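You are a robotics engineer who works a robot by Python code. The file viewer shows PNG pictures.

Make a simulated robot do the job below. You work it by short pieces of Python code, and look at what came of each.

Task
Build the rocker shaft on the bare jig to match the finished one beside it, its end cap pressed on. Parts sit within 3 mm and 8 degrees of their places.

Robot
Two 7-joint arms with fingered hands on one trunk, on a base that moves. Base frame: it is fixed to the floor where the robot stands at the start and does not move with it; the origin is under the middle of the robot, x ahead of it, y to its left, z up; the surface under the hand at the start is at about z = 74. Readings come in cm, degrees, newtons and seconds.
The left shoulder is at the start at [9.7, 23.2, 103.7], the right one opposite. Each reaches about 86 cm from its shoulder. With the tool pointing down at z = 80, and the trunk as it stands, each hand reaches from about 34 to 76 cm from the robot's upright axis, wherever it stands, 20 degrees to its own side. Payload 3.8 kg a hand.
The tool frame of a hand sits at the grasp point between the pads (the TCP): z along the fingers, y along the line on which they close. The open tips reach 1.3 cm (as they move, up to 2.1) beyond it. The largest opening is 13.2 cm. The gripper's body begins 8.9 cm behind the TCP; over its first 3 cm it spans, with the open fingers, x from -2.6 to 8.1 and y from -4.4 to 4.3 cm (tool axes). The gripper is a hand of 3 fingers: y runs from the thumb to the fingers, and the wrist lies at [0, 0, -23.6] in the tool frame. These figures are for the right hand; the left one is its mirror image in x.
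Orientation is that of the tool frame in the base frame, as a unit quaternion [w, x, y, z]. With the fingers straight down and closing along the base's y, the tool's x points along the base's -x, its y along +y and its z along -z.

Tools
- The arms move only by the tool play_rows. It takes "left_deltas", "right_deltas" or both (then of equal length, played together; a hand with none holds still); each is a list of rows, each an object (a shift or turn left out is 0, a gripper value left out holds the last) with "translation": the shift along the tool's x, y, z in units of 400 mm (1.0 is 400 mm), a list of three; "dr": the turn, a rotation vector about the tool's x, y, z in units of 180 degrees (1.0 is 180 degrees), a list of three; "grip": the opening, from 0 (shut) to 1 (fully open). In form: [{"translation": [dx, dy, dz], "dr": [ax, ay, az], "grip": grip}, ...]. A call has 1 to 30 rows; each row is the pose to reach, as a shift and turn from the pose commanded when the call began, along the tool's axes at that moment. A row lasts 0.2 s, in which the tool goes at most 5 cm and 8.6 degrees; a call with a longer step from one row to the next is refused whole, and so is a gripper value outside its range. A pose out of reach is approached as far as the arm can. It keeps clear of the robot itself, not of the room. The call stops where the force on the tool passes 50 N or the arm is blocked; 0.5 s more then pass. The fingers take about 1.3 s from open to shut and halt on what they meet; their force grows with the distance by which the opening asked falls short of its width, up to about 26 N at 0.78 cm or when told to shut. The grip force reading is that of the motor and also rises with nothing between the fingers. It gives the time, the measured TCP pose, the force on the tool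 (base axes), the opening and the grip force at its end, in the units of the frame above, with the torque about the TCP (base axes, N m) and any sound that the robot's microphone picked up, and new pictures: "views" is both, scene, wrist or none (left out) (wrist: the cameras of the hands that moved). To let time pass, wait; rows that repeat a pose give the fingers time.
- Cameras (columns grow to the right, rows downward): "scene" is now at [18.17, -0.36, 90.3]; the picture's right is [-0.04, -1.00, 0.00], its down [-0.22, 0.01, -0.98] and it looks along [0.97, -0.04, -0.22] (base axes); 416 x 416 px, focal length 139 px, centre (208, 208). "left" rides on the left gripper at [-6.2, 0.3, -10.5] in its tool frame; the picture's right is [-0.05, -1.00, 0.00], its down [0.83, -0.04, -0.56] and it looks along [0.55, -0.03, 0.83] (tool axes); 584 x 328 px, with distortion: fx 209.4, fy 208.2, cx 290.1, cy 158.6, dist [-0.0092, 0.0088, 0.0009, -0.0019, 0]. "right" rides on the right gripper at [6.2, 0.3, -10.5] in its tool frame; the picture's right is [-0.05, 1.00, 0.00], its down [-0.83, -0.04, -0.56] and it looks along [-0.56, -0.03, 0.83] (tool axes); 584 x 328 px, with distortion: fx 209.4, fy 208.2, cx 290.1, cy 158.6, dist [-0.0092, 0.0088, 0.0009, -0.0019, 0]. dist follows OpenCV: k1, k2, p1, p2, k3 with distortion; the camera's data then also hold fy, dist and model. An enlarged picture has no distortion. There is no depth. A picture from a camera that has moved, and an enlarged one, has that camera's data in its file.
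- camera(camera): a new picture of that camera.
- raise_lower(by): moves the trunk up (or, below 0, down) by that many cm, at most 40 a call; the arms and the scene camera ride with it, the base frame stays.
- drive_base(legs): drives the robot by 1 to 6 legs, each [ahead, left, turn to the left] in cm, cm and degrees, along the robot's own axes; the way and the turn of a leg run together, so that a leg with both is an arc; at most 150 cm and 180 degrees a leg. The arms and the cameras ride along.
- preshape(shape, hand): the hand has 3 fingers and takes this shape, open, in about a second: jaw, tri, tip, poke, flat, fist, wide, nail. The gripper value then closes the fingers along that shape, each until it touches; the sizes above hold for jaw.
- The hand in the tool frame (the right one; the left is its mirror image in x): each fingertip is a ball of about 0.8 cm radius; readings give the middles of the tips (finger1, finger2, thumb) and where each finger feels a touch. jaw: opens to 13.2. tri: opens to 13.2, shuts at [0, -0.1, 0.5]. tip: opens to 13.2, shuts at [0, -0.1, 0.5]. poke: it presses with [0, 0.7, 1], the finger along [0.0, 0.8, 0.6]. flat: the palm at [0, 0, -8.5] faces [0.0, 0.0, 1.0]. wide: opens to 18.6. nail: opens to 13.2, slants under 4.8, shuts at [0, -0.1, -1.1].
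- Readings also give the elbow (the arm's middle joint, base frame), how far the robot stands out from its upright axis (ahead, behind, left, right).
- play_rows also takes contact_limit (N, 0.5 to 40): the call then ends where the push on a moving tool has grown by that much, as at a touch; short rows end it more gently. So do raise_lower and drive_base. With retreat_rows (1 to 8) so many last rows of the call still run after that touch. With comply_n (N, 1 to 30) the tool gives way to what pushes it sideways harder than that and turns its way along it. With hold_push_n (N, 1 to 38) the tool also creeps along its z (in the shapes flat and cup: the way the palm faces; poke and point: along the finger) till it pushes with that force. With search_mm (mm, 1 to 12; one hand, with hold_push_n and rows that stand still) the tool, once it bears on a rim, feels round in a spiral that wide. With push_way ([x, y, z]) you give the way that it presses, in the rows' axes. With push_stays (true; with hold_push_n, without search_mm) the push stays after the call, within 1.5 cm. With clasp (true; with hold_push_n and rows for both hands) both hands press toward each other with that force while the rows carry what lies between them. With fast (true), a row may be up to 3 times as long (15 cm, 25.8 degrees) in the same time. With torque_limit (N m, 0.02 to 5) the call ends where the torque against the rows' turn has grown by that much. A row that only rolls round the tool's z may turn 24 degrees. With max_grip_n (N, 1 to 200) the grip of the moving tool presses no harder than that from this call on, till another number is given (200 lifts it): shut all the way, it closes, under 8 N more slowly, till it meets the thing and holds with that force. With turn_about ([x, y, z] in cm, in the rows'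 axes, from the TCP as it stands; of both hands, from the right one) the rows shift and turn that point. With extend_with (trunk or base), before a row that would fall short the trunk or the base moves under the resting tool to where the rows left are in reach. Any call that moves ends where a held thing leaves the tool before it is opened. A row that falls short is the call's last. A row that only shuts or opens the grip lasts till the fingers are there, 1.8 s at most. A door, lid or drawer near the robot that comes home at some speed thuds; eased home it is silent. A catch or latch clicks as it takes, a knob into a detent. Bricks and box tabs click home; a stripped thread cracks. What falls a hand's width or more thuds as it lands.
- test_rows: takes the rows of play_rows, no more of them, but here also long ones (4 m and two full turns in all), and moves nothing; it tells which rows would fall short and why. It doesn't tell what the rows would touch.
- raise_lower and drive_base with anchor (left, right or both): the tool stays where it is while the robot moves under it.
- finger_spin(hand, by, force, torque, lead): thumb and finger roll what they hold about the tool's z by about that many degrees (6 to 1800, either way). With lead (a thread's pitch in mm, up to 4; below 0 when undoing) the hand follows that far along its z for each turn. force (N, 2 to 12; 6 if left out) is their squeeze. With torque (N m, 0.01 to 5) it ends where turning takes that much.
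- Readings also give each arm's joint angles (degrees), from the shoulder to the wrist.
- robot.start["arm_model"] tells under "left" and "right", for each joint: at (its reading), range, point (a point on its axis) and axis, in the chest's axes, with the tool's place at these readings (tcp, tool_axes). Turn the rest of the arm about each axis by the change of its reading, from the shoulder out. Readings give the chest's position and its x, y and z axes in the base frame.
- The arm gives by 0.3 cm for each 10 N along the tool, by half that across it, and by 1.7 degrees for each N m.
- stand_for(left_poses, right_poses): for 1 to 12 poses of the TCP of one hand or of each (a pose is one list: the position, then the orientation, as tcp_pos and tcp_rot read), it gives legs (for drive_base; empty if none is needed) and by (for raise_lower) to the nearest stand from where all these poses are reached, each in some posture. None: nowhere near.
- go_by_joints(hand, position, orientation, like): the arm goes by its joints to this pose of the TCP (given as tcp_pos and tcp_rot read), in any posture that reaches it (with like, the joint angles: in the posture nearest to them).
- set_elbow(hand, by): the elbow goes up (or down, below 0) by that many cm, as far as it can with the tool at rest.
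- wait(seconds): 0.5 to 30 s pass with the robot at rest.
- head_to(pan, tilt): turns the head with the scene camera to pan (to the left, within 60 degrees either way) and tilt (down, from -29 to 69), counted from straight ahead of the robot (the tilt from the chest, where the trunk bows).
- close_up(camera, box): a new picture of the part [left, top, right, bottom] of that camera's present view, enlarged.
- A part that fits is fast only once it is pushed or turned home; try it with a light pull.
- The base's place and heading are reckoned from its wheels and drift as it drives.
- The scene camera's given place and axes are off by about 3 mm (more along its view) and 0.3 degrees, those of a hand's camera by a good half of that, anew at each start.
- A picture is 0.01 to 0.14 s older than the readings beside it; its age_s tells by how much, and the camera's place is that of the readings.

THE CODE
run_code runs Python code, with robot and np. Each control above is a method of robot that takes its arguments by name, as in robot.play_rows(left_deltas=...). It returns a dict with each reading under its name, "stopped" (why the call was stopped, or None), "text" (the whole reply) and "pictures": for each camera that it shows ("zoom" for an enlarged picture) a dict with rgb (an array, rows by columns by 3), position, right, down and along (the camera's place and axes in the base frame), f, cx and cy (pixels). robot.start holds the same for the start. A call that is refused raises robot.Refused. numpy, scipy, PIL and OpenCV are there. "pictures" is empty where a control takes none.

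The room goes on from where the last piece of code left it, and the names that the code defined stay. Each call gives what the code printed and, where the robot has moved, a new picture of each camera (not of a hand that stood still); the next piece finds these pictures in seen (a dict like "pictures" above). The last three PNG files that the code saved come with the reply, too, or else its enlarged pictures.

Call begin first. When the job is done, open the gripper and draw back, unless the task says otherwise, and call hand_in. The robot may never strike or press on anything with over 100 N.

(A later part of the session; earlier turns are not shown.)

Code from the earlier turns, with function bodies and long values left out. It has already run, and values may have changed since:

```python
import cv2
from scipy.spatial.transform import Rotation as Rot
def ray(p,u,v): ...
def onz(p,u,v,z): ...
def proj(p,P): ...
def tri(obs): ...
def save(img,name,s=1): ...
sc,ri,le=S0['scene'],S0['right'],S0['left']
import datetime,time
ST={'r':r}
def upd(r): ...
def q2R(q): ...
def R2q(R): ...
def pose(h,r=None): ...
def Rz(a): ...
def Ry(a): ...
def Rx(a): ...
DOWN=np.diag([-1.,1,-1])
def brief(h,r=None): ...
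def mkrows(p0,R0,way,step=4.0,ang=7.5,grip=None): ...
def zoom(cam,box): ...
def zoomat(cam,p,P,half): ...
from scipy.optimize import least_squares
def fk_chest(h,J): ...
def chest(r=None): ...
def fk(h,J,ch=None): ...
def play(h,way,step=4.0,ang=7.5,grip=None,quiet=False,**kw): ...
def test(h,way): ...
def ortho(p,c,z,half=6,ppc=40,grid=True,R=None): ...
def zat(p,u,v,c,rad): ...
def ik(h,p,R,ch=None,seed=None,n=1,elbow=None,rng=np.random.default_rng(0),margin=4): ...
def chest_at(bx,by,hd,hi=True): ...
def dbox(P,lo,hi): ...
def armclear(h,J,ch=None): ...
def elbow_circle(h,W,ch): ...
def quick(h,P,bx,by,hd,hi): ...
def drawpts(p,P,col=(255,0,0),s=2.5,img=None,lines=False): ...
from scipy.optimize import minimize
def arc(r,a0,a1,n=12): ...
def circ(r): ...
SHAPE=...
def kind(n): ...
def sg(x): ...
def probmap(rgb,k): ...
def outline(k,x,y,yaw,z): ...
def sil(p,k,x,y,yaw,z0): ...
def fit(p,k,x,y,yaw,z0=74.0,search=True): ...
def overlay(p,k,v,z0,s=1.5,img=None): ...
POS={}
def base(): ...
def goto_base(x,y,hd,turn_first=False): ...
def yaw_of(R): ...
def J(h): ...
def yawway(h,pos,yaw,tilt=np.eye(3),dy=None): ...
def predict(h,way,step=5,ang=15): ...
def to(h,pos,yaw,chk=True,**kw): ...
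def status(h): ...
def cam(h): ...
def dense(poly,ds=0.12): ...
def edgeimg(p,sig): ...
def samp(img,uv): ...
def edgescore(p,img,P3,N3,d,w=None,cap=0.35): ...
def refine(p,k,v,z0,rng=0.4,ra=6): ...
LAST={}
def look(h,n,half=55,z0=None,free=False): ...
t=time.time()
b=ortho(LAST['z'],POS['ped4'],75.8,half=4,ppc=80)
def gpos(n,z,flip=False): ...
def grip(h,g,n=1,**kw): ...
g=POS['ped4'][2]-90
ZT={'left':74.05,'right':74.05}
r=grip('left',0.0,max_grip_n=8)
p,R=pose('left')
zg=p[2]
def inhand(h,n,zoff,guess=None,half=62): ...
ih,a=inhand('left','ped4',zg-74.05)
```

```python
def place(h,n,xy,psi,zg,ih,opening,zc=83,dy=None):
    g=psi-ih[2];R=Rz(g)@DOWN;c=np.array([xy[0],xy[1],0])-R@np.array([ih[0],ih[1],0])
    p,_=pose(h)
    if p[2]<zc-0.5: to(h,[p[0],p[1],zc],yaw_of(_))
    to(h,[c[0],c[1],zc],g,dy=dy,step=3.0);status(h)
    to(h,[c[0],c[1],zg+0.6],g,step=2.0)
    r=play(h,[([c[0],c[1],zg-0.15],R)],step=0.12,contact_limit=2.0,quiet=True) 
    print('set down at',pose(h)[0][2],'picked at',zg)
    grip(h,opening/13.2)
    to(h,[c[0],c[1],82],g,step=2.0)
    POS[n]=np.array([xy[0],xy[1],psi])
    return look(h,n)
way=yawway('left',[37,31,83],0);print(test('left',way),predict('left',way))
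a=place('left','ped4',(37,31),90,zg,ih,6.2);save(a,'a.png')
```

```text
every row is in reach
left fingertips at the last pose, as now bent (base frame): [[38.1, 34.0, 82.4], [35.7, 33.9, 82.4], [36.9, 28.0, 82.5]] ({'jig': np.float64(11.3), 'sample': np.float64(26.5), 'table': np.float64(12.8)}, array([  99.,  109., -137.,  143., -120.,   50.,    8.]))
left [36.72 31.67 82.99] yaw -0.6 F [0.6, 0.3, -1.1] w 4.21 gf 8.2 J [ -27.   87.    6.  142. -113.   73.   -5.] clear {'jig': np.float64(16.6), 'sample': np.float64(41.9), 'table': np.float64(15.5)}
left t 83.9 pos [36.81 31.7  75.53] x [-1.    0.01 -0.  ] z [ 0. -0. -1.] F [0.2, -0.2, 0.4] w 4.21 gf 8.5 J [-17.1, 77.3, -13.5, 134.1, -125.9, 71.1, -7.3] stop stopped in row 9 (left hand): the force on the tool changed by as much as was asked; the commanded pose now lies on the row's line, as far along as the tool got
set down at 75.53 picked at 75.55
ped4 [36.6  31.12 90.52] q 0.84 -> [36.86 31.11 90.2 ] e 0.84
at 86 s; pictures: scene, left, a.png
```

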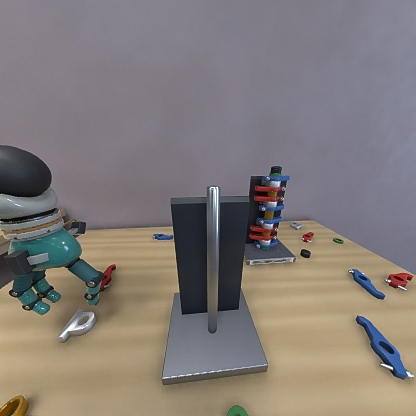

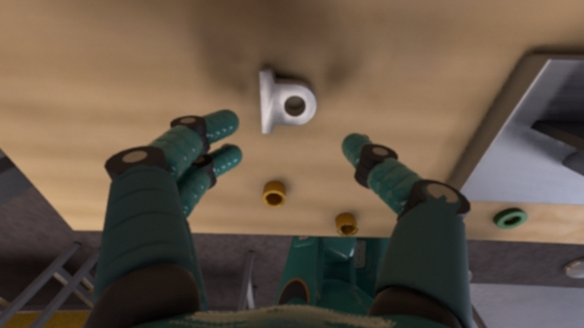

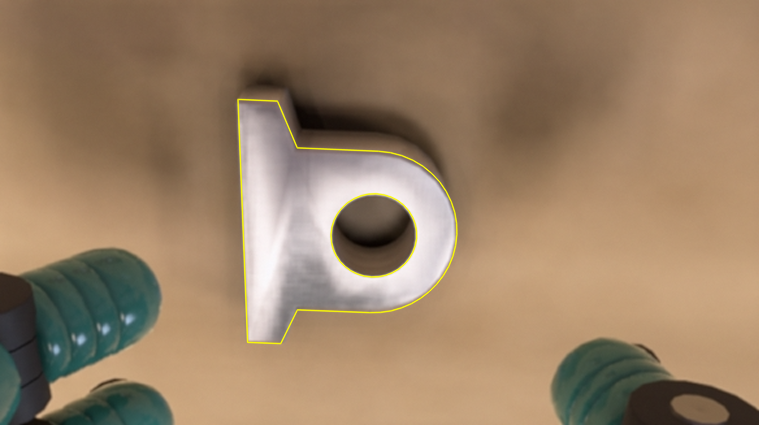

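```python
def calib_views(h,n,specs):
    obs=[];k=kind(n)
    for g,zz in specs:
        v=POS[n];to(h,[v[0],v[1],zz],g,grip=0.75);upd(robot.wait(seconds=0.5))
        look(h,n,half=62 if zz<85 else 45);z=LAST['z'];v=POS[n]
        a,b=outline(k,*v,ZT[h]+SHAPE[k][1]);idx=np.linspace(0,len(a)-1,8).astype(int)
        obs.append(dict(pic={q:z[q] for q in z if q!='rgb'},uv=proj(z,a[idx]),idx=idx,R=pose(h)[1],p=pose(h)[0]))
        status(h)
    return obs
to('left',[48,33,84],0)
obsL=calib_views('left','red4',[(0,79),(0,90),(-70,90),(-70,79),(90,79),(90,90),(170,90),(170,79)])
def fixpic(p,R,c):
    q=dict(p);q['position']=np.array(p['position'])+R@c[:3];M=R@Rot.from_rotvec(np.radians(c[3:6])).as_matrix()@R.T
    for a in ('right','down','along'): q[a]=M@np.array(p[a])
    return q
def solve_calib(obs,n,h):
    k=kind(n)
    def f(u):
        a,_=outline(k,*u[6:9],ZT[h]+SHAPE[k][1]);res=[]
        for o in obs:
            q=fixpic(o['pic'],o['R'],u[:6])
            res+= [ (np.array([onz(q,*uv,a[0,2]) for uv in o['uv']])-a[o['idx']])[:,:2].ravel()/0.05]
        return np.concatenate(res+[u[:3]/0.15,u[3:6]/0.2])
    o=least_squares(f,np.r_[np.zeros(6),POS[n]]);res=o.fun[:-6].reshape(len(obs),-1,2)*0.05
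    print(o.x,'\nmean res per view',res.mean(1).round(3).tolist());return o.x[:6]
CAL={'left':solve_calib(obsL,'red4','left')}
```

```text
red4 [ 48.57  34.11 -75.02] q 0.94 -> [ 48.58  34.11 -74.97] e 0.76
left [49.42 33.67 78.9 ] yaw -0.0 F [-0.1, 0.1, 0.2] w 9.67 gf 0.1 J [  -8.   84.   -9.  114. -106.   69.  -26.] clear {'jig': np.float64(21.1), 'sample': np.float64(40.5), 'table': np.float64(11.3)}
red4 [ 48.67  33.95 -75.07] q 0.70 -> [ 48.6   33.92 -75.44] e 0.76
left [48.78 34.04 89.87] yaw -0.0 F [-0.5, 1.0, -0.2] w 9.67 gf 0.1 J [-30.  91.  25. 121. -92.  78. -27.] clear {'jig': np.float64(21.7), 'sample': np.float64(41.5), 'table': np.float64(22.2)}
red4 [ 48.51  34.28 -74.85] q 0.93 -> [ 48.51  34.26 -75.15] e 0.78
left [48.47 34.03 90.26] yaw -70.0 F [-0.2, 0.6, 0.4] w 9.67 gf 0.2 J [-30.  91.  26. 121. -92.  78. -97.] clear {'jig': np.float64(21.4), 'sample': np.float64(41.4), 'table': np.float64(22.6)}
red4 [ 48.47  34.09 -75.01] q 0.92 -> [ 48.54  34.06 -75.67] e 0.71
left [48.76 33.95 78.88] yaw -70.0 F [0.6, 0.7, -0.2] w 9.67 gf 0.0 J [ -10.   88.  -10.  116. -104.   65.  -95.] clear {'jig': np.float64(21.1), 'sample': np.float64(41.0), 'table': np.float64(11.3)}
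red4 [ 48.64  33.98 -75.02] q 0.93 -> [ 48.68  34.01 -74.3 ] e 0.66
left [48.3  34.39 78.95] yaw 90.1 F [0.3, -0.5, -0.8] w 9.67 gf 0.1 J [ -13.   69.    6.  116. -114.   84.   59.] clear {'jig': np.float64(21.2), 'sample': np.float64(41.3), 'table': np.float64(11.5)}
red4 [ 48.71  33.96 -74.7 ] q 0.93 -> [ 48.69  34.01 -74.59] e 0.69
left [48.67 33.87 89.94] yaw 90.1 F [0.0, -0.1, 0.8] w 9.67 gf 0.1 J [ -16.   77.   23.  122. -100.   94.   62.] clear {'jig': np.float64(21.5), 'sample': np.float64(41.4), 'table': np.float64(22.5)}
red4 [ 48.76  34.17 -74.45] q 0.95 -> [ 48.7   34.17 -74.48] e 0.74
left [48.67 34.04 90.2 ] yaw 169.7 F [0.3, 0.2, 0.8] w 9.67 gf 0.0 J [ -14.   74.   24.  123. -101.   98.  141.] clear {'jig': np.float64(21.4), 'sample': np.float64(41.4), 'table': np.float64(22.7)}
red4 [ 48.75  34.12 -74.98] q 0.93 -> [ 48.69  34.11 -74.97] e 0.61
left [48.93 33.95 78.95] yaw 170.0 F [0.1, 0.9, -0.3] w 9.67 gf 0.0 J [ -11.   67.    7.  116. -115.   87.  137.] clear {'jig': np.float64(21.1), 'sample': np.float64(40.9), 'table': np.float64(11.4)}
[  0.01  -0.01  -0.03  -0.25  -0.22  -0.03  48.62  34.09 -74.87] 
mean res per view [[-0.002, 0.061], [0.062, -0.082], [0.003, 0.112], [-0.032, -0.065], [0.009, -0.027], [-0.028, 0.011], [-0.024, 0.006], [0.013, -0.017]]
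at 107 s; pictures: scene, left, 154_zoom.png, 159_zoom.png, 164_zoom.png
```

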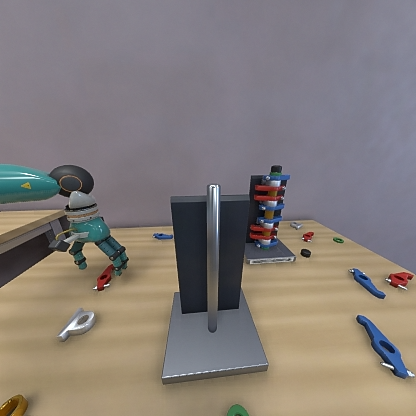

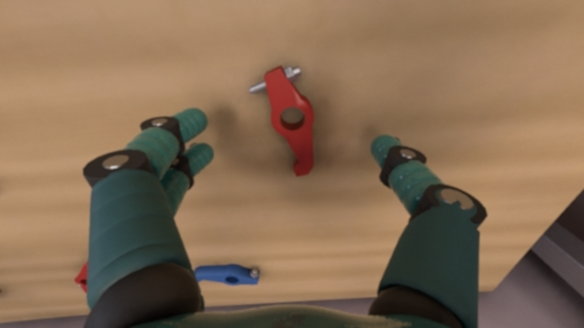

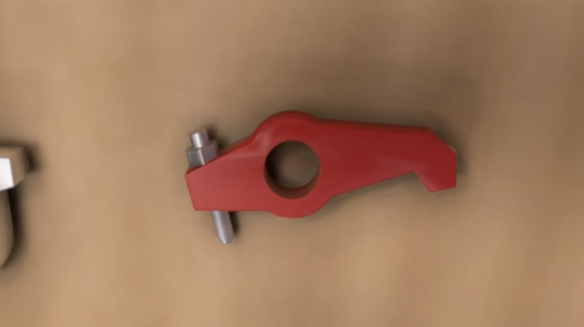

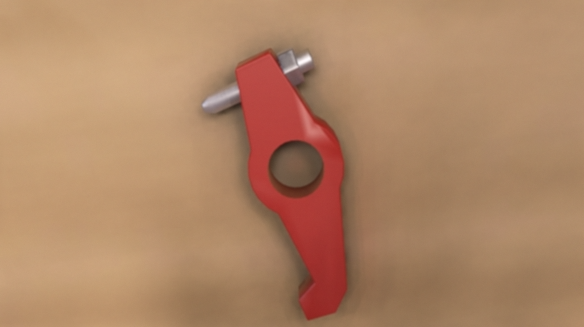

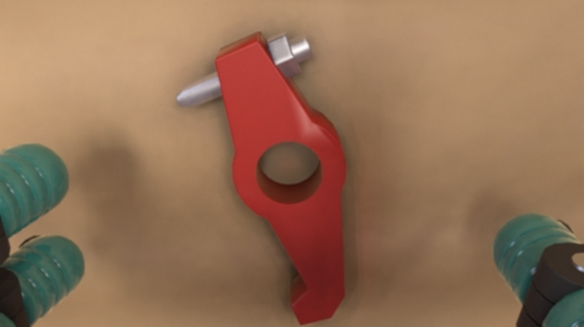

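```python
def gto(h,pos,yaw,chunk=7,minc=2.5,**kw):
    way=yawway(h,pos,yaw,dy=kw.pop('dy',None));return gplay(h,way,chunk,minc,**kw)
def gplay(h,way,chunk=7,minc=2.5,**kw):
    t=test(h,way)
    if not t.startswith('every row'): print('NOT MOVED:',t);raise RuntimeError('reach')
    pa,Ra=pose(h);worst=99
    for pb,Rb in way:
        pb=np.array(pb,float);rv=Rot.from_matrix(Ra.T@Rb).as_rotvec()
        n=max(1,int(np.ceil(max(np.linalg.norm(pb-pa)/chunk,np.degrees(np.linalg.norm(rv))/45))))
        for i in range(1,n+1):
            w=[(pa+(pb-pa)*i/n,Ra@Rot.from_rotvec(rv*i/n).as_matrix())]
            c,_=predict(h,w,step=99,ang=99)
            if not isinstance(c,str) and min(c.values())<minc: status(h);raise RuntimeError('clearance ahead '+str(c))
            r=play(h,w,quiet=True,**kw)
            if r['stopped']: raise RuntimeError('stopped '+str(r['stopped']))
            worst=min(worst,min(armclear(h,J(h)).values()))
        pa,Ra=pb,Rb
    return worst
def status(h):
    p,R=pose(h);r=ST['r']
    print(h,p,'yaw %.1f'%yaw_of(R),'F',r[h+'_wrist_force'],'w',r[h+'_grip_width'],'gf',r[h+'_grasp_force'],'J',J(h).round().astype(int).tolist(),'E',np.round(r[h+'_elbow']).tolist(),'clear',[float(x) for x in armclear(h,J(h)).values()])
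status('left')
to('left',[52,28,86],85,grip=0.47)
r=upd(robot.set_elbow(hand='left',by=15));status('left')
print(gto('left',[56,15,84],85));status('left')
v=POS['blue3']
print(gto('left',[v[0],v[1]+0.7,82],85));status('left')
save(look('left','blue3'),'a.png')
```

```text
left [48.93 33.95 78.95] yaw 170.0 F [0.1, 0.9, -0.3] w 9.67 gf 0.0 J [-11, 67, 7, 116, -115, 87, 137] E [31.0, 57.0, 106.0] clear [21.1, 40.9, 11.4]
left [51.78 28.27 85.79] yaw 85.2 F [-0.2, -0.4, 0.7] w 6.17 gf 0.0 J [78, 102, -98, 117, -89, 56, 65] E [40.0, 50.0, 126.0] clear [17.9, 34.9, 18.4]
13.6
left [55.93 15.08 83.98] yaw 84.7 F [-0.4, 0.4, 0.7] w 6.17 gf 0.0 J [83, 79, -97, 99, -86, 61, 70] E [46.0, 39.0, 122.0] clear [13.6, 21.5, 16.5]
7.9
left [51.31  1.4  81.88] yaw 85.4 F [0.5, -1.0, 0.4] w 6.17 gf 0.0 J [86, 58, -96, 90, -88, 63, 84] E [48.0, 28.0, 119.0] clear [7.9, 8.6, 14.4]
blue3 [51.37  1.29 -3.3 ] q 0.93 -> [51.34  1.38 -3.19] e 0.82
at 118 s; pictures: scene, left, a.png
```

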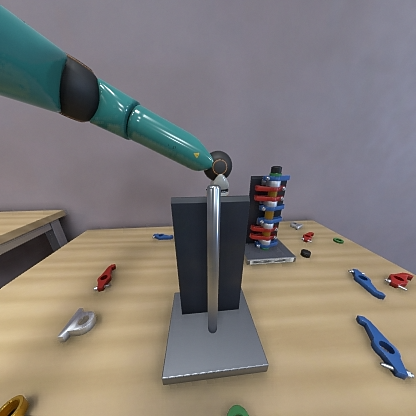

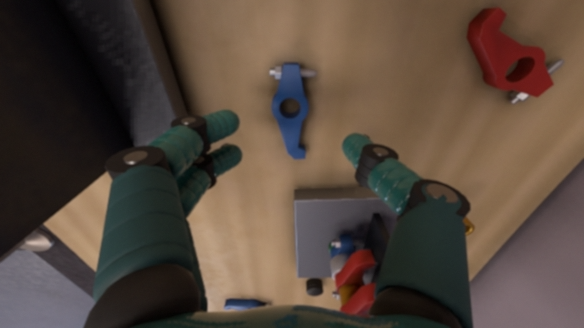

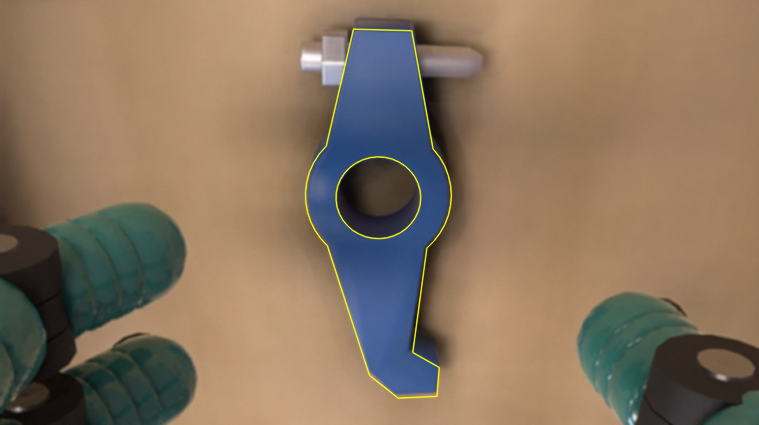

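```python
OPEN={'blue':5.0,'red':5.0,'ped':6.2,'brass':4.4,'brassL':4.4,'green':5.0,'cap':4.9}
GZ={'blue':1.40,'red':1.40,'ped':1.47,'brass':1.47,'brassL':2.4,'green':1.33,'cap':1.6}
def fine(h,pos,yaw,tol=0.1,tries=3,**kw):
    for i in range(tries):
        p,R=pose(h)
        if np.linalg.norm(p-pos)<tol and np.degrees(Rot.from_matrix(R.T@Rz(yaw)@DOWN).magnitude())<0.5: break
        r=play(h,[(pos,Rz(yaw)@DOWN)],quiet=True,**kw)
        if r['stopped']: raise RuntimeError('stopped '+str(r['stopped']))
def pick(h,n,g,force=8,lift=5,flip=False):
    k=kind(n);zt=ZT[h]
    to(h,gpos(n,zt+GZ[k]+(3.5 if k=='brassL' else 2.4)),g,grip=OPEN[k]/13.2,step=2.0)
    to(h,gpos(n,zt+GZ[k]+0.5),g,step=0.6,contact_limit=4)
    r=play(h,[(gpos(n,zt+GZ[k]),Rz(g)@DOWN)],step=0.15,contact_limit=2.5,quiet=True)
    r=grip(h,0.0,max_grip_n=force);zg=pose(h)[0][2]
    print('gripped at',pose(h)[0],'F',r[h+'_wrist_force'],'w',r[h+'_grip_width'],'tips',r[h+'_fingertips'],'touch',r.get(h+'_touch'))
    p=pose(h)[0];to(h,p+[0,0,1.0],g,step=0.5);to(h,p+[0,0,lift],g,step=1.5)
    print('lifted w',ST['r'][h+'_grip_width'],'gf',ST['r'][h+'_grasp_force'])
    v=POS[n];rel=(v[2]-g+180)%360-180
    guess=None if k=='ped' and rel>0 else ([0,0.5,rel] if k=='ped' else [0,0,rel])
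    ih,a=inhand(h,n,zg-zt,guess)
    if k not in ('blue','red','ped'): ih[2]=0
    return zg,ih,a
g=POS['blue3'][2]+90
zg,ih,a=pick('left','blue3',g,lift=7);save(a,'a.png')
```

```text
gripped at [51.52  1.34 75.5 ] F [0.6, 0.3, -0.1] w 2.49 tips [[-1.24, 2.15, 0.51], [1.21, 2.11, 0.49], [-0.03, -2.05, 0.39]] touch [[-0.8, 1.62, 0.51], [0.76, 1.6, 0.52], [0.08, -1.36, 0.32]]
lifted w 2.5 gf 8.1
in hand blue3 [  0.09  -0.02 -90.2 ] e 0.60
at 125 s; pictures: scene, left, a.png
```

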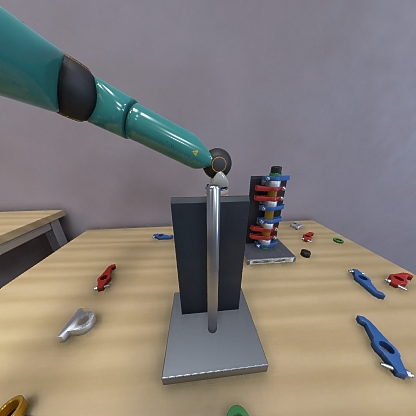

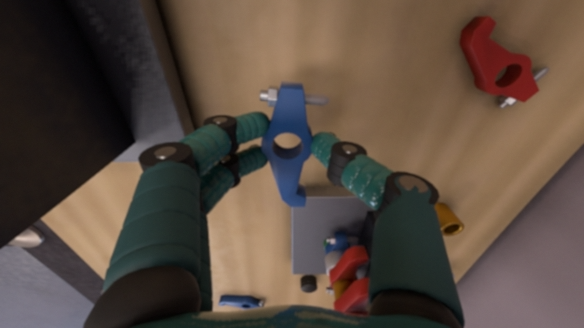

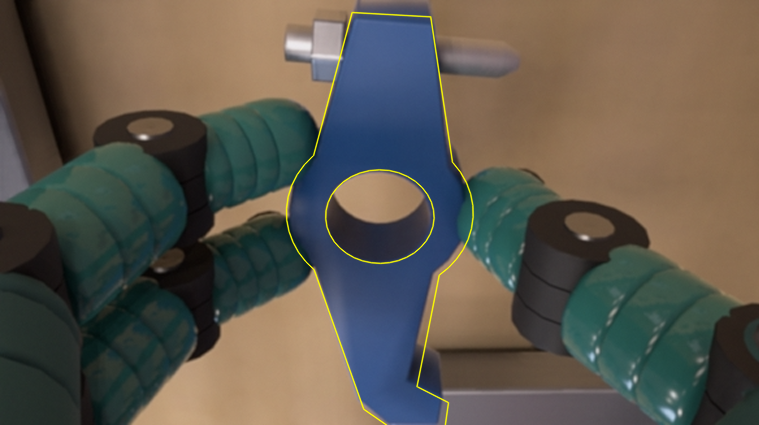

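```python
def fit6(p,k,c,Rp,prior=(0.3,4.0),iters=(7,5,3,2,2),hr=None):
    """c: centre of bore on the top face, Rp: part axes; returns refined c,R"""
    poly,th,h0=SHAPE[k];hr=hr or h0
    P,N=dense(poly,0.1);ar=np.sum(poly[:,0]*np.roll(poly[:,1],-1)-poly[:,1]*np.roll(poly[:,0],-1));N=N*np.sign(ar)
    sets=[(np.c_[P,np.zeros(len(P))],np.c_[N,np.zeros(len(P))],'top'),(np.c_[P,np.full(len(P),-th)],np.c_[N,np.zeros(len(P))],'bot')]
    if hr:
        P2,N2=dense(circ(hr),0.06);sets+=[(np.c_[P2,np.zeros(len(P2))],np.c_[N2,np.zeros(len(P2))],'top'),(np.c_[P2,np.full(len(P2),-th)],np.c_[N2,np.zeros(len(P2))],'hole')]
    o=Rp.T@(np.array(p['position'])-c);PP=[];NN=[]
    for A,B,t in sets:
        if t=='bot': m=((o-A)*B).sum(1)/np.linalg.norm(o-A,axis=1)>0.15
        elif t=='hole': m=np.linalg.norm((A+(o-A)*(th/(o[2]+th)))[:,:2],axis=1)<hr-0.08
        else: m=np.ones(len(A),bool)
        PP.append(A[m]);NN.append(B[m])
    PP=np.vstack(PP);NN=np.vstack(NN);_,w=probmap(p['rgb'],k);img=edgeimg(p,1.0);H,W=w.shape
    def T(u): return c+u[:3],Rot.from_rotvec(np.radians(u[3:])).as_matrix()@Rp
    u=np.zeros(6)
    for rg in iters:
        cc,R=T(u);X=PP@R.T+cc;a=proj(p,X);n=proj(p,X+0.02*NN@R.T)-a;n/=np.linalg.norm(n,axis=1)[:,None]
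        ds=np.arange(-rg,rg+.01,0.25)
        E=np.stack([np.linalg.norm(samp(img,a+(d+1)*n)-samp(img,a+(d-1)*n),axis=1) for d in ds],1)
        i=(E*np.exp(-0.5*(ds/(1.2*rg))**2)).argmax(1);e=E[np.arange(len(i)),i];tg=a+ds[i][:,None]*n
        wt=np.tanh(e/0.15)*(e>0.035)*(samp(w,tg)>0.7)*(i>0)*(i<len(ds)-1)*(a[:,0]>3)*(a[:,0]<W-3)*(a[:,1]>3)*(a[:,1]<H-3)
        def f(u):
            cc,R=T(u);res=((proj(p,PP@R.T+cc)-tg)*n).sum(1)
            res=res/np.sqrt(1+np.abs(res)/0.7)
            return np.r_[wt*res/1.5,u[2]/prior[0],u[3:5]/prior[1],u[5]/30]
        u=least_squares(f,u).x
    cc,R=T(u);res=((proj(p,PP@R.T+cc)-tg)*n).sum(1)
    im=drawpts(p,(PP@R.T+cc)[::2],(255,255,0),1.6)
    return cc,R,float(np.median(np.abs(res[wt>0.3]))),im
z=LAST['z'];p,R=pose('left');c0=p+R@[ih[0],ih[1],zg-74.05-1.4]
cc,Rp,res,im=fit6(z,'blue',c0,Rz(yaw_of(R)+ih[2]))
print(R.T@(c0-p),R.T@(cc-p),'up in tool',R.T@Rp[:,2],res);save(im,'a.png')
```

```text
[ 0.09 -0.02  0.05] [ 0.3  -0.02  0.39] up in tool [-0.  0. -1.] 0.26053265668029774
at 125 s; pictures: a.png
```

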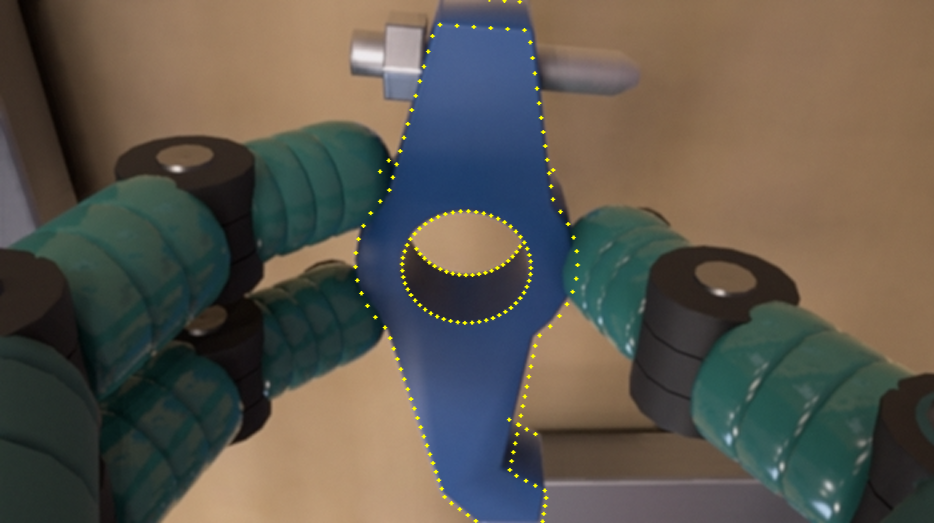

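```python
print(np.degrees(R.T@Rp[:,2]))
print(gto('left',[53,16,83],g));print(gto('left',[43,23,90],g));status('left')
r=upd(robot.head_to(pan=55,tilt=20));s=r['pictures']['scene']
z=zoomat('scene',s,pose('left')[0],36)
p,R=pose('left');img=None
a,b=outline('blue',*(p+R@[0.05,0,0])[:2],yaw_of(R)-90,p[2]-0.05);a2=a-[0,0,1.4]
img=drawpts(z,np.vstack([a,a[:1]]),(255,255,0),2,None,True);img=drawpts(z,np.vstack([a2,a2[:1]]),(0,255,0),2,img,True)
img=drawpts(z,np.array(ST['r']['left_fingertips'])@R.T+p,(255,0,0),2,img)
save(np.hstack([img,cv2.resize(z['rgb'],None,fx=2,fy=2,interpolation=cv2.INTER_CUBIC)]),'a.png')
ih2,a=inhand('left','blue3',zg-74.05,ih);save(a,'b.png')
```

```text
[ -0.11   0.02 -57.3 ]
8.9
8.9
left [42.78 23.2  89.78] yaw 86.9 F [0.4, -0.8, -1.0] w 2.5 gf 7.8 J [83, 102, -94, 136, -94, 64, 88] E [40.0, 50.0, 127.0] clear [9.3, 32.2, 22.5]
in hand blue3 [  0.23  -0.06 -91.18] e 0.63
at 131 s; pictures: scene, left, a.png, b.png
```

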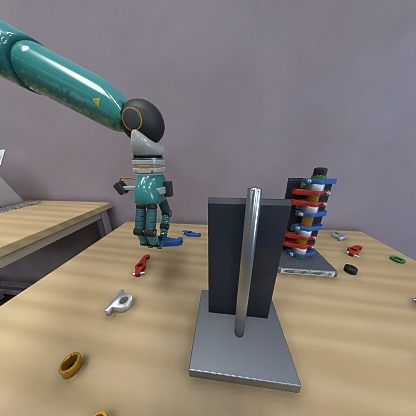

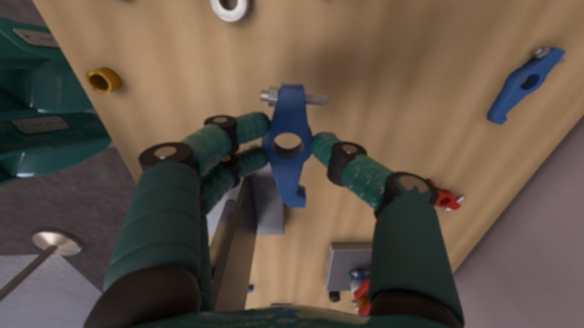

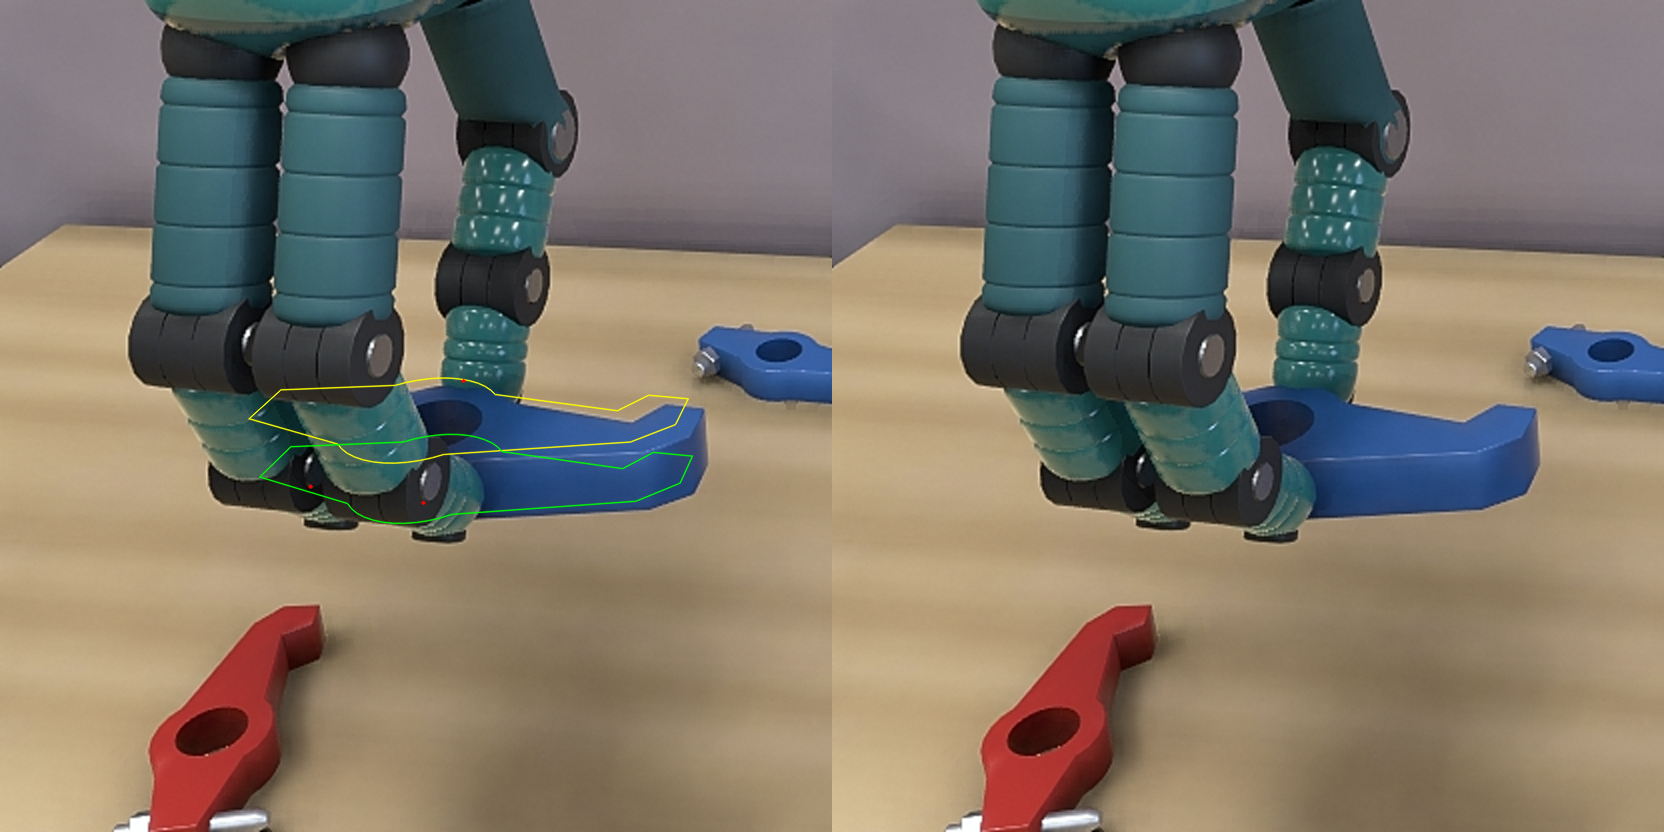

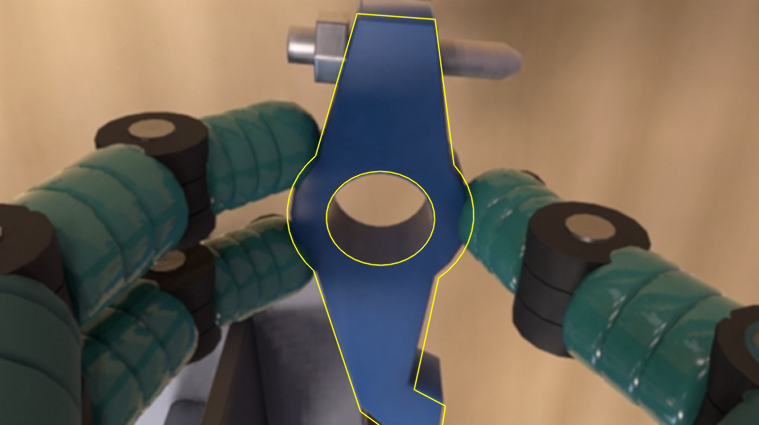

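```python
MOUNT={}
ms=[(o['R'].T@(o['pic']['position']-o['p']),o['R'].T@np.stack([o['pic'][a] for a in('right','down','along')],1)) for o in obsL]
print(np.array([m[0] for m in ms]))
MOUNT['left']=(np.mean([m[0] for m in ms],0),Rot.from_matrix([m[1] for m in ms]).mean().as_matrix())
MOUNT['right']=(MOUNT['left'][0]*[-1,1,1],np.diag([-1,1,1.])@MOUNT['left'][1]@np.diag([-1,1,1.]))
print(MOUNT, q2R(robot.start['right_tcp_rot']).T@np.stack([ri[a] for a in('right','down','along')],1),q2R(robot.start['right_tcp_rot']).T@(ri['position']-robot.start['right_tcp_pos']))
def atpose(pic,h,p,R):
    q=dict(pic);m,M=MOUNT[h];q['position']=p+R@m;A=R@M
    q['right'],q['down'],q['along']=A[:,0],A[:,1],A[:,2]
    return fixpic(q,R,CAL[h]) if h in CAL else q
def inhand(h,n,zoff,guess=None,half=62):
    k=kind(n);g=np.array([0,-0.5 if k=='ped' else 0,90.] if guess is None else guess,float)
    p=np.zeros(3);R=DOWN;c=R@np.array([g[0],g[1],0]);z0=-zoff
    z=atpose(zoomat(h,atpose(cam(h),h,p,R),[c[0],c[1],z0+SHAPE[k][1]],half),h,p,R)
    v,q=refine(z,k,[c[0],c[1],g[2]],z0,rng=0.48,ra=8);LAST['z']=z
    out=np.array([-v[0],v[1],v[2]])
    print('in hand',n,out,'e %.2f'%q)
    return out,overlay(z,k,v,z0,1.3)
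ih,a=inhand('left','blue3',zg-74.05,ih)
r=upd(robot.head_to(pan=45,tilt=25))
a=place('left','blue3',(42,21),45,zg,ih,5.0);save(a,'a.png')
```

```text
[[ -6.41   0.4  -10.53]
 [ -6.17   0.3  -10.35]
 [ -6.08   0.36 -10.54]
 [ -6.13   0.36 -10.56]
 [ -6.03   0.34 -10.56]
 [ -6.21   0.34 -10.46]
 [ -6.21   0.36 -10.56]
 [ -6.15   0.36 -10.43]]
{'left': (array([ -6.17,   0.35, -10.5 ]), array([[-0.05,  0.83,  0.55],
       [-1.  , -0.04, -0.03],
       [-0.  , -0.56,  0.83]])), 'right': (array([  6.17,   0.35, -10.5 ]), array([[-0.05, -0.83, -0.55],
       [ 1.  , -0.04, -0.03],
       [ 0.  , -0.56,  0.83]]))} [[-0.05 -0.83 -0.56]
 [ 1.   -0.05 -0.03]
 [-0.   -0.56  0.83]] [  6.13   0.35 -10.62]
in hand blue3 [ -0.01   0.18 -91.1 ] e 0.63
left [41.88 21.16 82.95] yaw 136.1 F [-0.4, -0.2, -0.8] w 2.55 gf 8.1 J [79, 91, -102, 132, -106, 57, 147] E [44.0, 46.0, 124.0] clear [6.9, 30.2, 15.5]
set down at 75.44 picked at 75.5
blue3 [42.46 20.84 44.63] q 0.92 -> [42.37 20.88 44.79] e 0.74
at 140 s; pictures: scene, left, a.png
```

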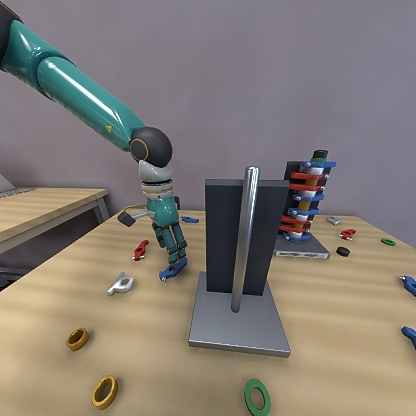

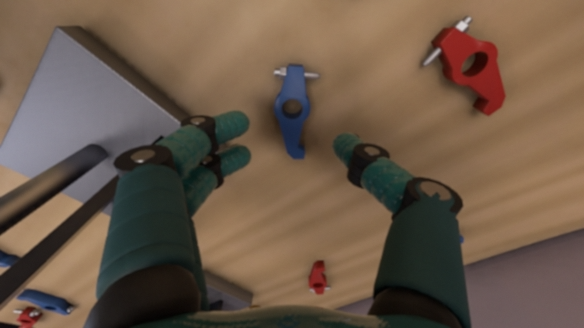

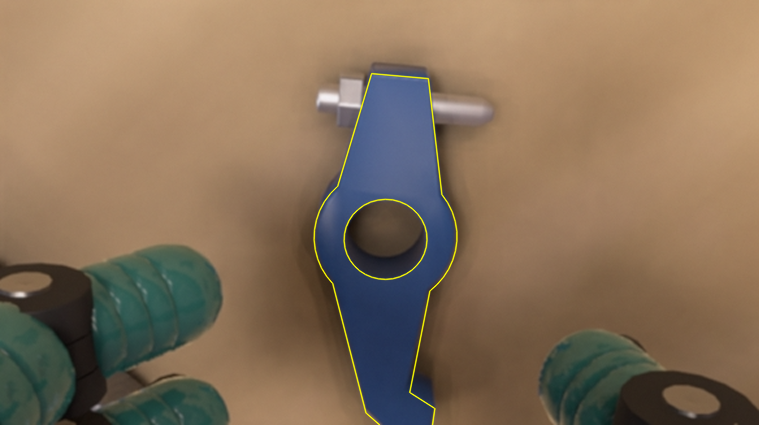

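```python
print(gto('left',[54,26,96],71))
r=upd(robot.raise_lower(by=-10));status('left');print(r['chest position'],r['chest axes'],r['stopped'])
v=POS['blue4']
print(gto('left',[v[0],v[1]+0.7,82],71));status('left')
a=look('left','blue4')
zg,ih,b=pick('left','blue4',POS['blue4'][2]+90,lift=7)
save(np.hstack([a,b]),'a.png')
```

```text
10.4
left [53.97 25.82 86.12] yaw 71.2 F [1.0, 0.1, 0.1] w 5.04 gf 0.1 J [56, 126, -47, 123, -69, 62, 42] E [38.0, 48.0, 123.0] clear [15.3, 32.7, 18.8]
[1.16, 11.55, 107.55] [[0.6881, -0.5697, -0.4494], [0.6377, 0.7703, 0.0], [0.3462, -0.2866, 0.8933]] None
14.9
left [71.1  23.21 82.43] yaw 71.0 F [0.1, -0.3, -0.2] w 5.04 gf 0.0 J [65, 91, -40, 78, -87, 86, 27] E [48.0, 42.0, 108.0] clear [14.9, 31.0, 15.0]
blue4 [ 70.8   23.16 -18.85] q 0.94 -> [ 70.8   23.23 -19.11] e 0.85
gripped at [70.88 23.32 75.36] F [0.1, -0.3, 0.5] w 2.55 tips [[-1.2, 2.21, 0.46], [1.19, 2.05, 0.54], [0.05, -2.28, 0.42]] touch [[-0.94, 1.59, 0.44], [0.69, 1.61, 0.48], [-0.17, -1.37, 0.44]]
lifted w 2.58 gf 7.8
in hand blue4 [ -0.21   0.21 -90.11] e 0.63
at 154 s; pictures: scene, right, left, a.png
```

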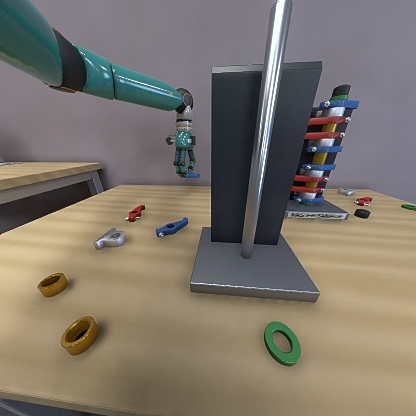

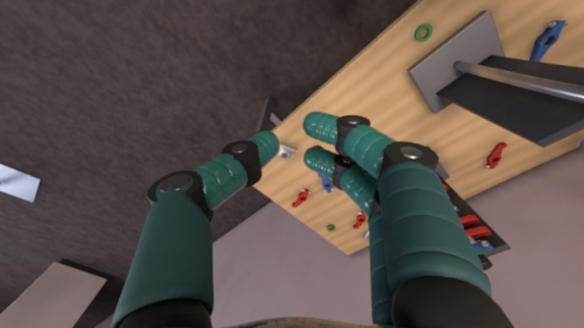

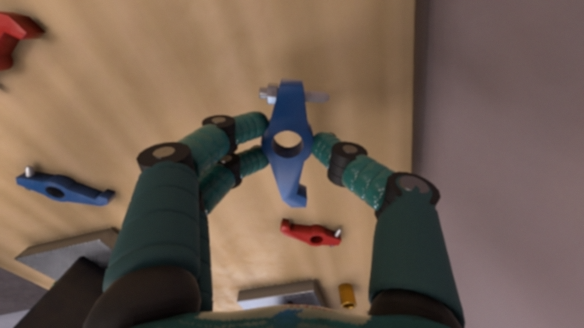

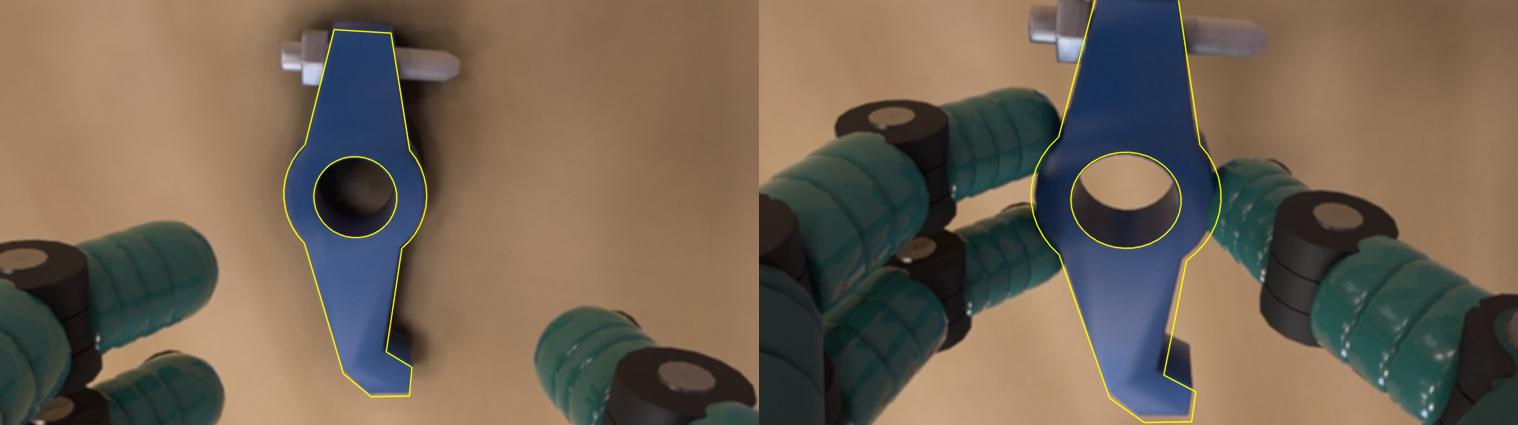

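```python
def scalecheck(k,v,z0):
    z=LAST['z'];c0=np.array([v[0],v[1],z0+SHAPE[k][1]])
    cc,Rp,res,im=fit6(z,k,c0,Rz(v[2]),prior=(1.0,0.5));d0=np.linalg.norm(c0-z['position']);d1=np.linalg.norm(cc-z['position'])
    print('dist %.2f fitted %.2f res %.2f'%(d0,d1,res))
scalecheck('blue',[-ih[0],ih[1],ih[2]],-(zg-74.05))
print(gto('left',[56,36,83],100))
a=place('left','blue4',(42,44.5),45,zg,ih,5.0)
scalecheck('blue',POS['blue4'],74.05)
print(gto('left',[56,30,83],140))
v=POS['red3'];g=v[2]-90
print(gto('left',[62,18,83],g));status('left')
r=upd(robot.set_elbow(hand='left',by=6));status('left')
print(gto('left',[v[0]-0.2,v[1]+0.8,81],g));status('left')
b=look('left','red3');scalecheck('red',POS['red3'],74.05)
save(np.hstack([a,b]),'a.png')
```

```text
dist 12.02 fitted 12.47 res 0.46
15.2
NOT MOVED: left hand would fall short: row 1 (row 1: joint 2 at its end (1 is at the shoulder); short by 5.4 cm and 12.0 degrees; another posture of the arm reaches the last pose; with extend_with the robot looks for a place from which the rows are in reach)
left fingertips at the last pose, as now bent (base frame): [[40.3, 44.0, 82.5], [42.0, 42.4, 82.5], [44.0, 46.0, 82.6]]
Traceback (most recent call last):
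  File "code33", line 8, in <module>
    a=place('left','blue4',(42,44.5),45,zg,ih,5.0)
  File "code25", line 6, in place
    to(h,[c[0],c[1],zc],g,dy=dy,step=3.0);status(h)
    ~~^^^^^^^^^^^^^^^^^^^^^^^^^^^^^^^^^^^
  File "code21", line 29, in to
    if not t.startswith('every row'): print('NOT MOVED:',t);raise RuntimeError('reach')
                                                            ^^^^^^^^^^^^^^^^^^^^^^^^^^^
RuntimeError: reach
at 157 s; pictures: scene, left
```

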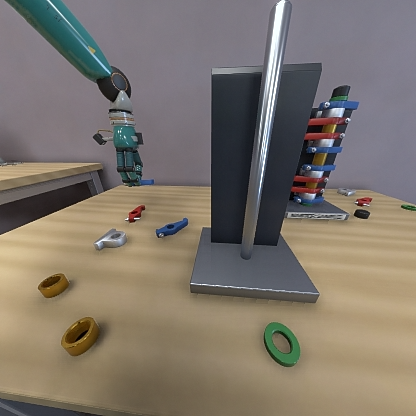

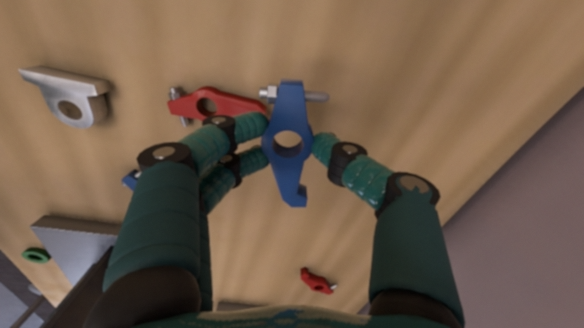

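```python
def goto_base(x,y,hd,turn_first=False,**kw):
    b=base();legs=[];dh=(hd-b[2]+180)%360-180
    d=Rz(-(hd if turn_first else b[2]))[:2,:2]@(np.array([x,y])-b[:2])
    tl=[[float(d[0]),float(d[1]),0.0]] if np.linalg.norm(d)>0.5 else []
    tr=[[0.0,0.0,float(dh)]] if abs(dh)>0.5 else []
    legs=tr+tl if turn_first else tl+tr
    if legs:
        r=upd(robot.drive_base(legs=legs,**kw));print('base',r['robot x, y, heading'],r['stopped'],[l for l in r['text'].split('\n') if 'sound' in l or 'hear' in l])
        if r['stopped']: raise RuntimeError('base stopped')
gto('left',[54,34,86],100)
goto_base(-4,14,-8,turn_first=True,anchor='left');status('left')
a=place('left','blue4',(40,44.5),45,zg,ih,5.0)
scalecheck('blue',POS['blue4'],74.05);save(a,'a.png')
```

```text
base [-4.11, 14.43, -9.3] None []
left [54.48 33.61 85.99] yaw 99.2 F [0.8, -0.3, -1.2] w 2.57 gf 7.8 J [82, 65, -38, 94, -100, 106, 61] E [35.0, 54.0, 102.0] clear [23.9, 40.2, 18.4]
left [40.33 44.62 82.99] yaw 135.2 F [-0.8, 0.8, -0.2] w 2.57 gf 8.1 J [50, 102, -28, 125, -85, 79, 98] E [20.0, 66.0, 112.0] clear [29.4, 52.9, 15.5]
left t 168.2 pos [40.2  44.42 75.48] x [ 0.71 -0.7   0.  ] z [ 0. -0. -1.] F [-0.4, 1.1, 0.0] w 2.56 gf 7.8 J [45.5, 93.4, -33.4, 122.5, -97.0, 75.3, 99.5] stop stopped in row 6 (left hand): the force on the tool changed by as much as was asked; the commanded pose now lies on the row's line, as far along as the tool got
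set down at 75.48 picked at 75.36
blue4 [40.29 44.35 44.55] q 0.93 -> [40.22 44.4  44.52] e 0.78
dist 18.31 fitted 18.63 res 0.26
at 171 s; pictures: scene, right, left, a.png
```

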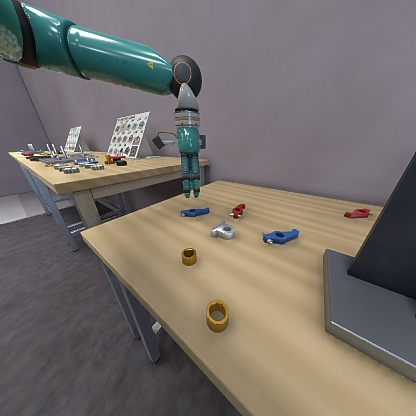

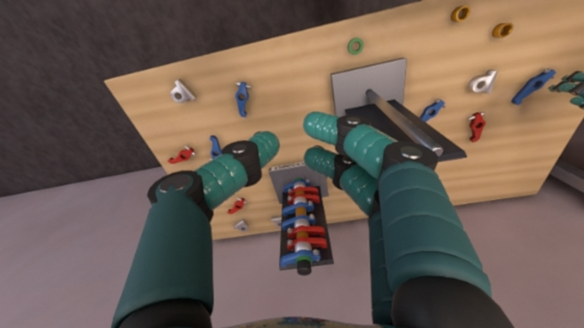

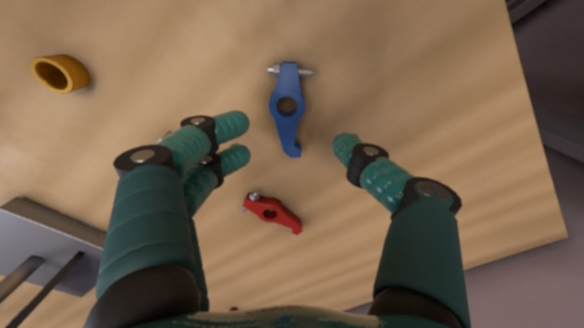

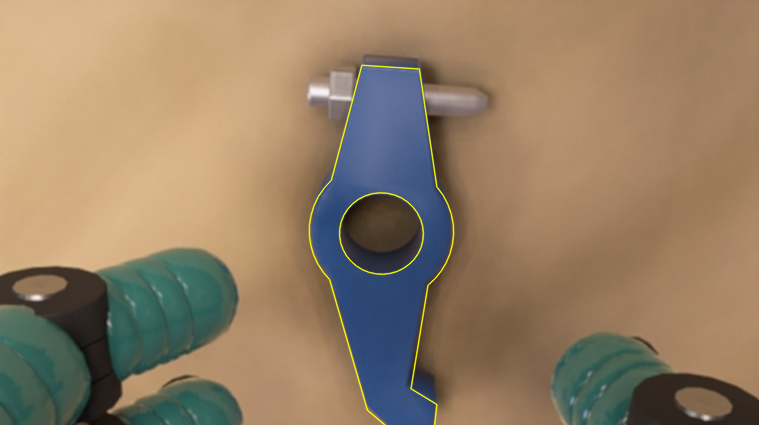

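```python
def solve_calib(obs,n,h,along=0.0):
    k=kind(n);ax=MOUNT[h][1][:,2]
    def f(u):
        a,_=outline(k,*u[6:9],ZT[h]+SHAPE[k][1]);res=[]
        for o in obs:
            q=fixpic(o['pic'],o['R'],u[:6])
            res+= [ (np.array([onz(q,*uv,a[0,2]) for uv in o['uv']])-a[o['idx']])[:,:2].mean(0)/0.05]
        return np.concatenate(res+[(u[:3]-along*ax)/0.1,[(u[:3]@ax-along)/0.03],u[3:6]/0.15])
    o=least_squares(f,np.r_[np.zeros(6),POS[n]]);res=o.fun[:-7].reshape(len(obs),2)*0.05
    print(o.x.round(3).tolist(),'\nmean res per view',res.round(2).tolist());return o.x[:6]
CAL['left']=solve_calib(obsL,'red4','left',-0.3)
def tiltR(dirang,tilt,flip):
    # hand leans toward azimuth dirang; closing axis horizontal and square to it
    d=np.array([np.cos(np.radians(dirang)),np.sin(np.radians(dirang)),0]);zt=-np.array([0,0,1.])*np.cos(np.radians(tilt))-d*np.sin(np.radians(tilt))
    y=np.cross([0,0,1.],d)*(1 if not flip else -1);return np.stack([np.cross(y,zt),y,zt],1)
Rt=tiltR(85,35,False);print(Rt, 'cam at',Rt@MOUNT['left'][0])
for st in [(-2,16,-45,0.33),(-2,14,-55,0.33),(-2,18,-60,0.33),(-2,14,-60,0.6),(-2,20,-70,0.5)]:
    ch=chest_at(*st);print(st,'shoulder',ch[1]@[3.3,23.3,2.5]+ch[0])
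    for P,R in ((np.array([70.3,-13.6,76.2]),Rt),):
        for q in ik('left',P,R,ch,n=6): print('   ',q.round(),fk('left',q,ch)[2][3].round(),[float(x) for x in armclear('left',q,ch).values()])
```

```text
[-0.161, 0.034, -0.25, -0.115, 0.014, 0.002, 48.682, 34.197, -94.87] 
mean res per view [[-0.02, 0.08], [0.07, -0.09], [-0.0, 0.1], [-0.02, -0.06], [0.01, -0.03], [-0.02, 0.02], [-0.02, 0.02], [0.01, -0.03]]
[[-0.07 -1.   -0.05]
 [-0.82  0.09 -0.57]
 [ 0.57  0.   -0.82]] cam at [ 0.62 11.07  5.06]
(-2, 16, -45, 0.33) shoulder [ 19.5   27.45 108.49]
    [  74.   36.    4.   44.   53.  -80. -147.] [47. 17. 93.] [3.9, 5.5, 6.7]
    [113.  24. 143.  45. -81. -69. 167.] [ 44.   6. 107.] [-3.5, 5.5, 6.7]
    [ 88.  57. -70.  45. -61.  54.  35.] [ 51.  21. 102.] [7.3, 5.5, 6.7]
    [106.  17. 118.  45. 123.  79.  -9.] [ 43.   5. 103.] [-6.0, 5.5, 6.7]
(-2, 14, -55, 0.33) shoulder [ 21.16  21.54 108.49]
    [ 58.  69. -28.  64. -83.  61.  44.] [53. 23. 98.] [6.2, 5.5, 6.7]
    [ 94.  18.  99.  65. -34. -97. 168.] [42. -2. 97.] [-6.0, 5.4, 6.7]
(-2, 18, -60, 0.33) shoulder [ 21.73  23.5  108.49]
    [ 87.  82. -90.  64. -39.  40.  31.] [ 55.  21. 108.] [6.4, 5.5, 6.7]
    [ 54.  67. -19.  63. -89.  63.  46.] [53. 23. 97.] [7.6, 5.5, 6.7]
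    [  62.   77.  -45.   63.  111.  -52. -136.] [ 54.  24. 102.] [7.5, 5.5, 6.7]
    [110.  30. 131.  63. 114.  79. -23.] [ 44.  -1. 106.] [-4.0, 5.5, 6.7]
(-2, 14, -60, 0.6) shoulder [ 20.85  21.03 113.04]
    [ 61.  76. -62.  60. -54.  44.  32.] [ 53.  21. 106.] [5.7, 5.5, 6.7]
    [ 65.  78. -70.  60. -47.  42.  30.] [ 54.  21. 108.] [5.7, 5.5, 6.7]
    [  99.   72. -138.   59.   16.   36.   -5.] [ 53.  14. 115.] [5.0, 5.5, 6.7]
    [  88.   77. -114.   60.  -10.   35.   10.] [ 54.  17. 113.] [5.3, 5.5, 6.7]
    [  45.   65.  -21.   59.   94.  -60. -140.] [ 52.  22. 100.] [5.6, 5.5, 6.7]
    [ 53.  73. -46.  59. -65.  49.  36.] [ 53.  22. 104.] [5.8, 5.5, 6.7]
(-2, 20, -70, 0.5) shoulder [ 21.95  22.34 111.36]
    [  36.   56.   17.   63. -110.   75.   42.] [50. 21. 93.] [5.7, 5.5, 6.7]
    [  38.   52.   23.   63.   63.  -79. -140.] [49. 20. 92.] [4.9, 5.5, 6.7]
    [ 83.  29. 106.  64. -33. -94. 168.] [42. -1. 99.] [-6.0, 5.5, 6.7]
    [ 53.  86. -57.  64. -48.  41.  34.] [ 55.  22. 107.] [6.6, 5.5, 6.7]
at 171 s; pictures: none, as the robot has not moved
```

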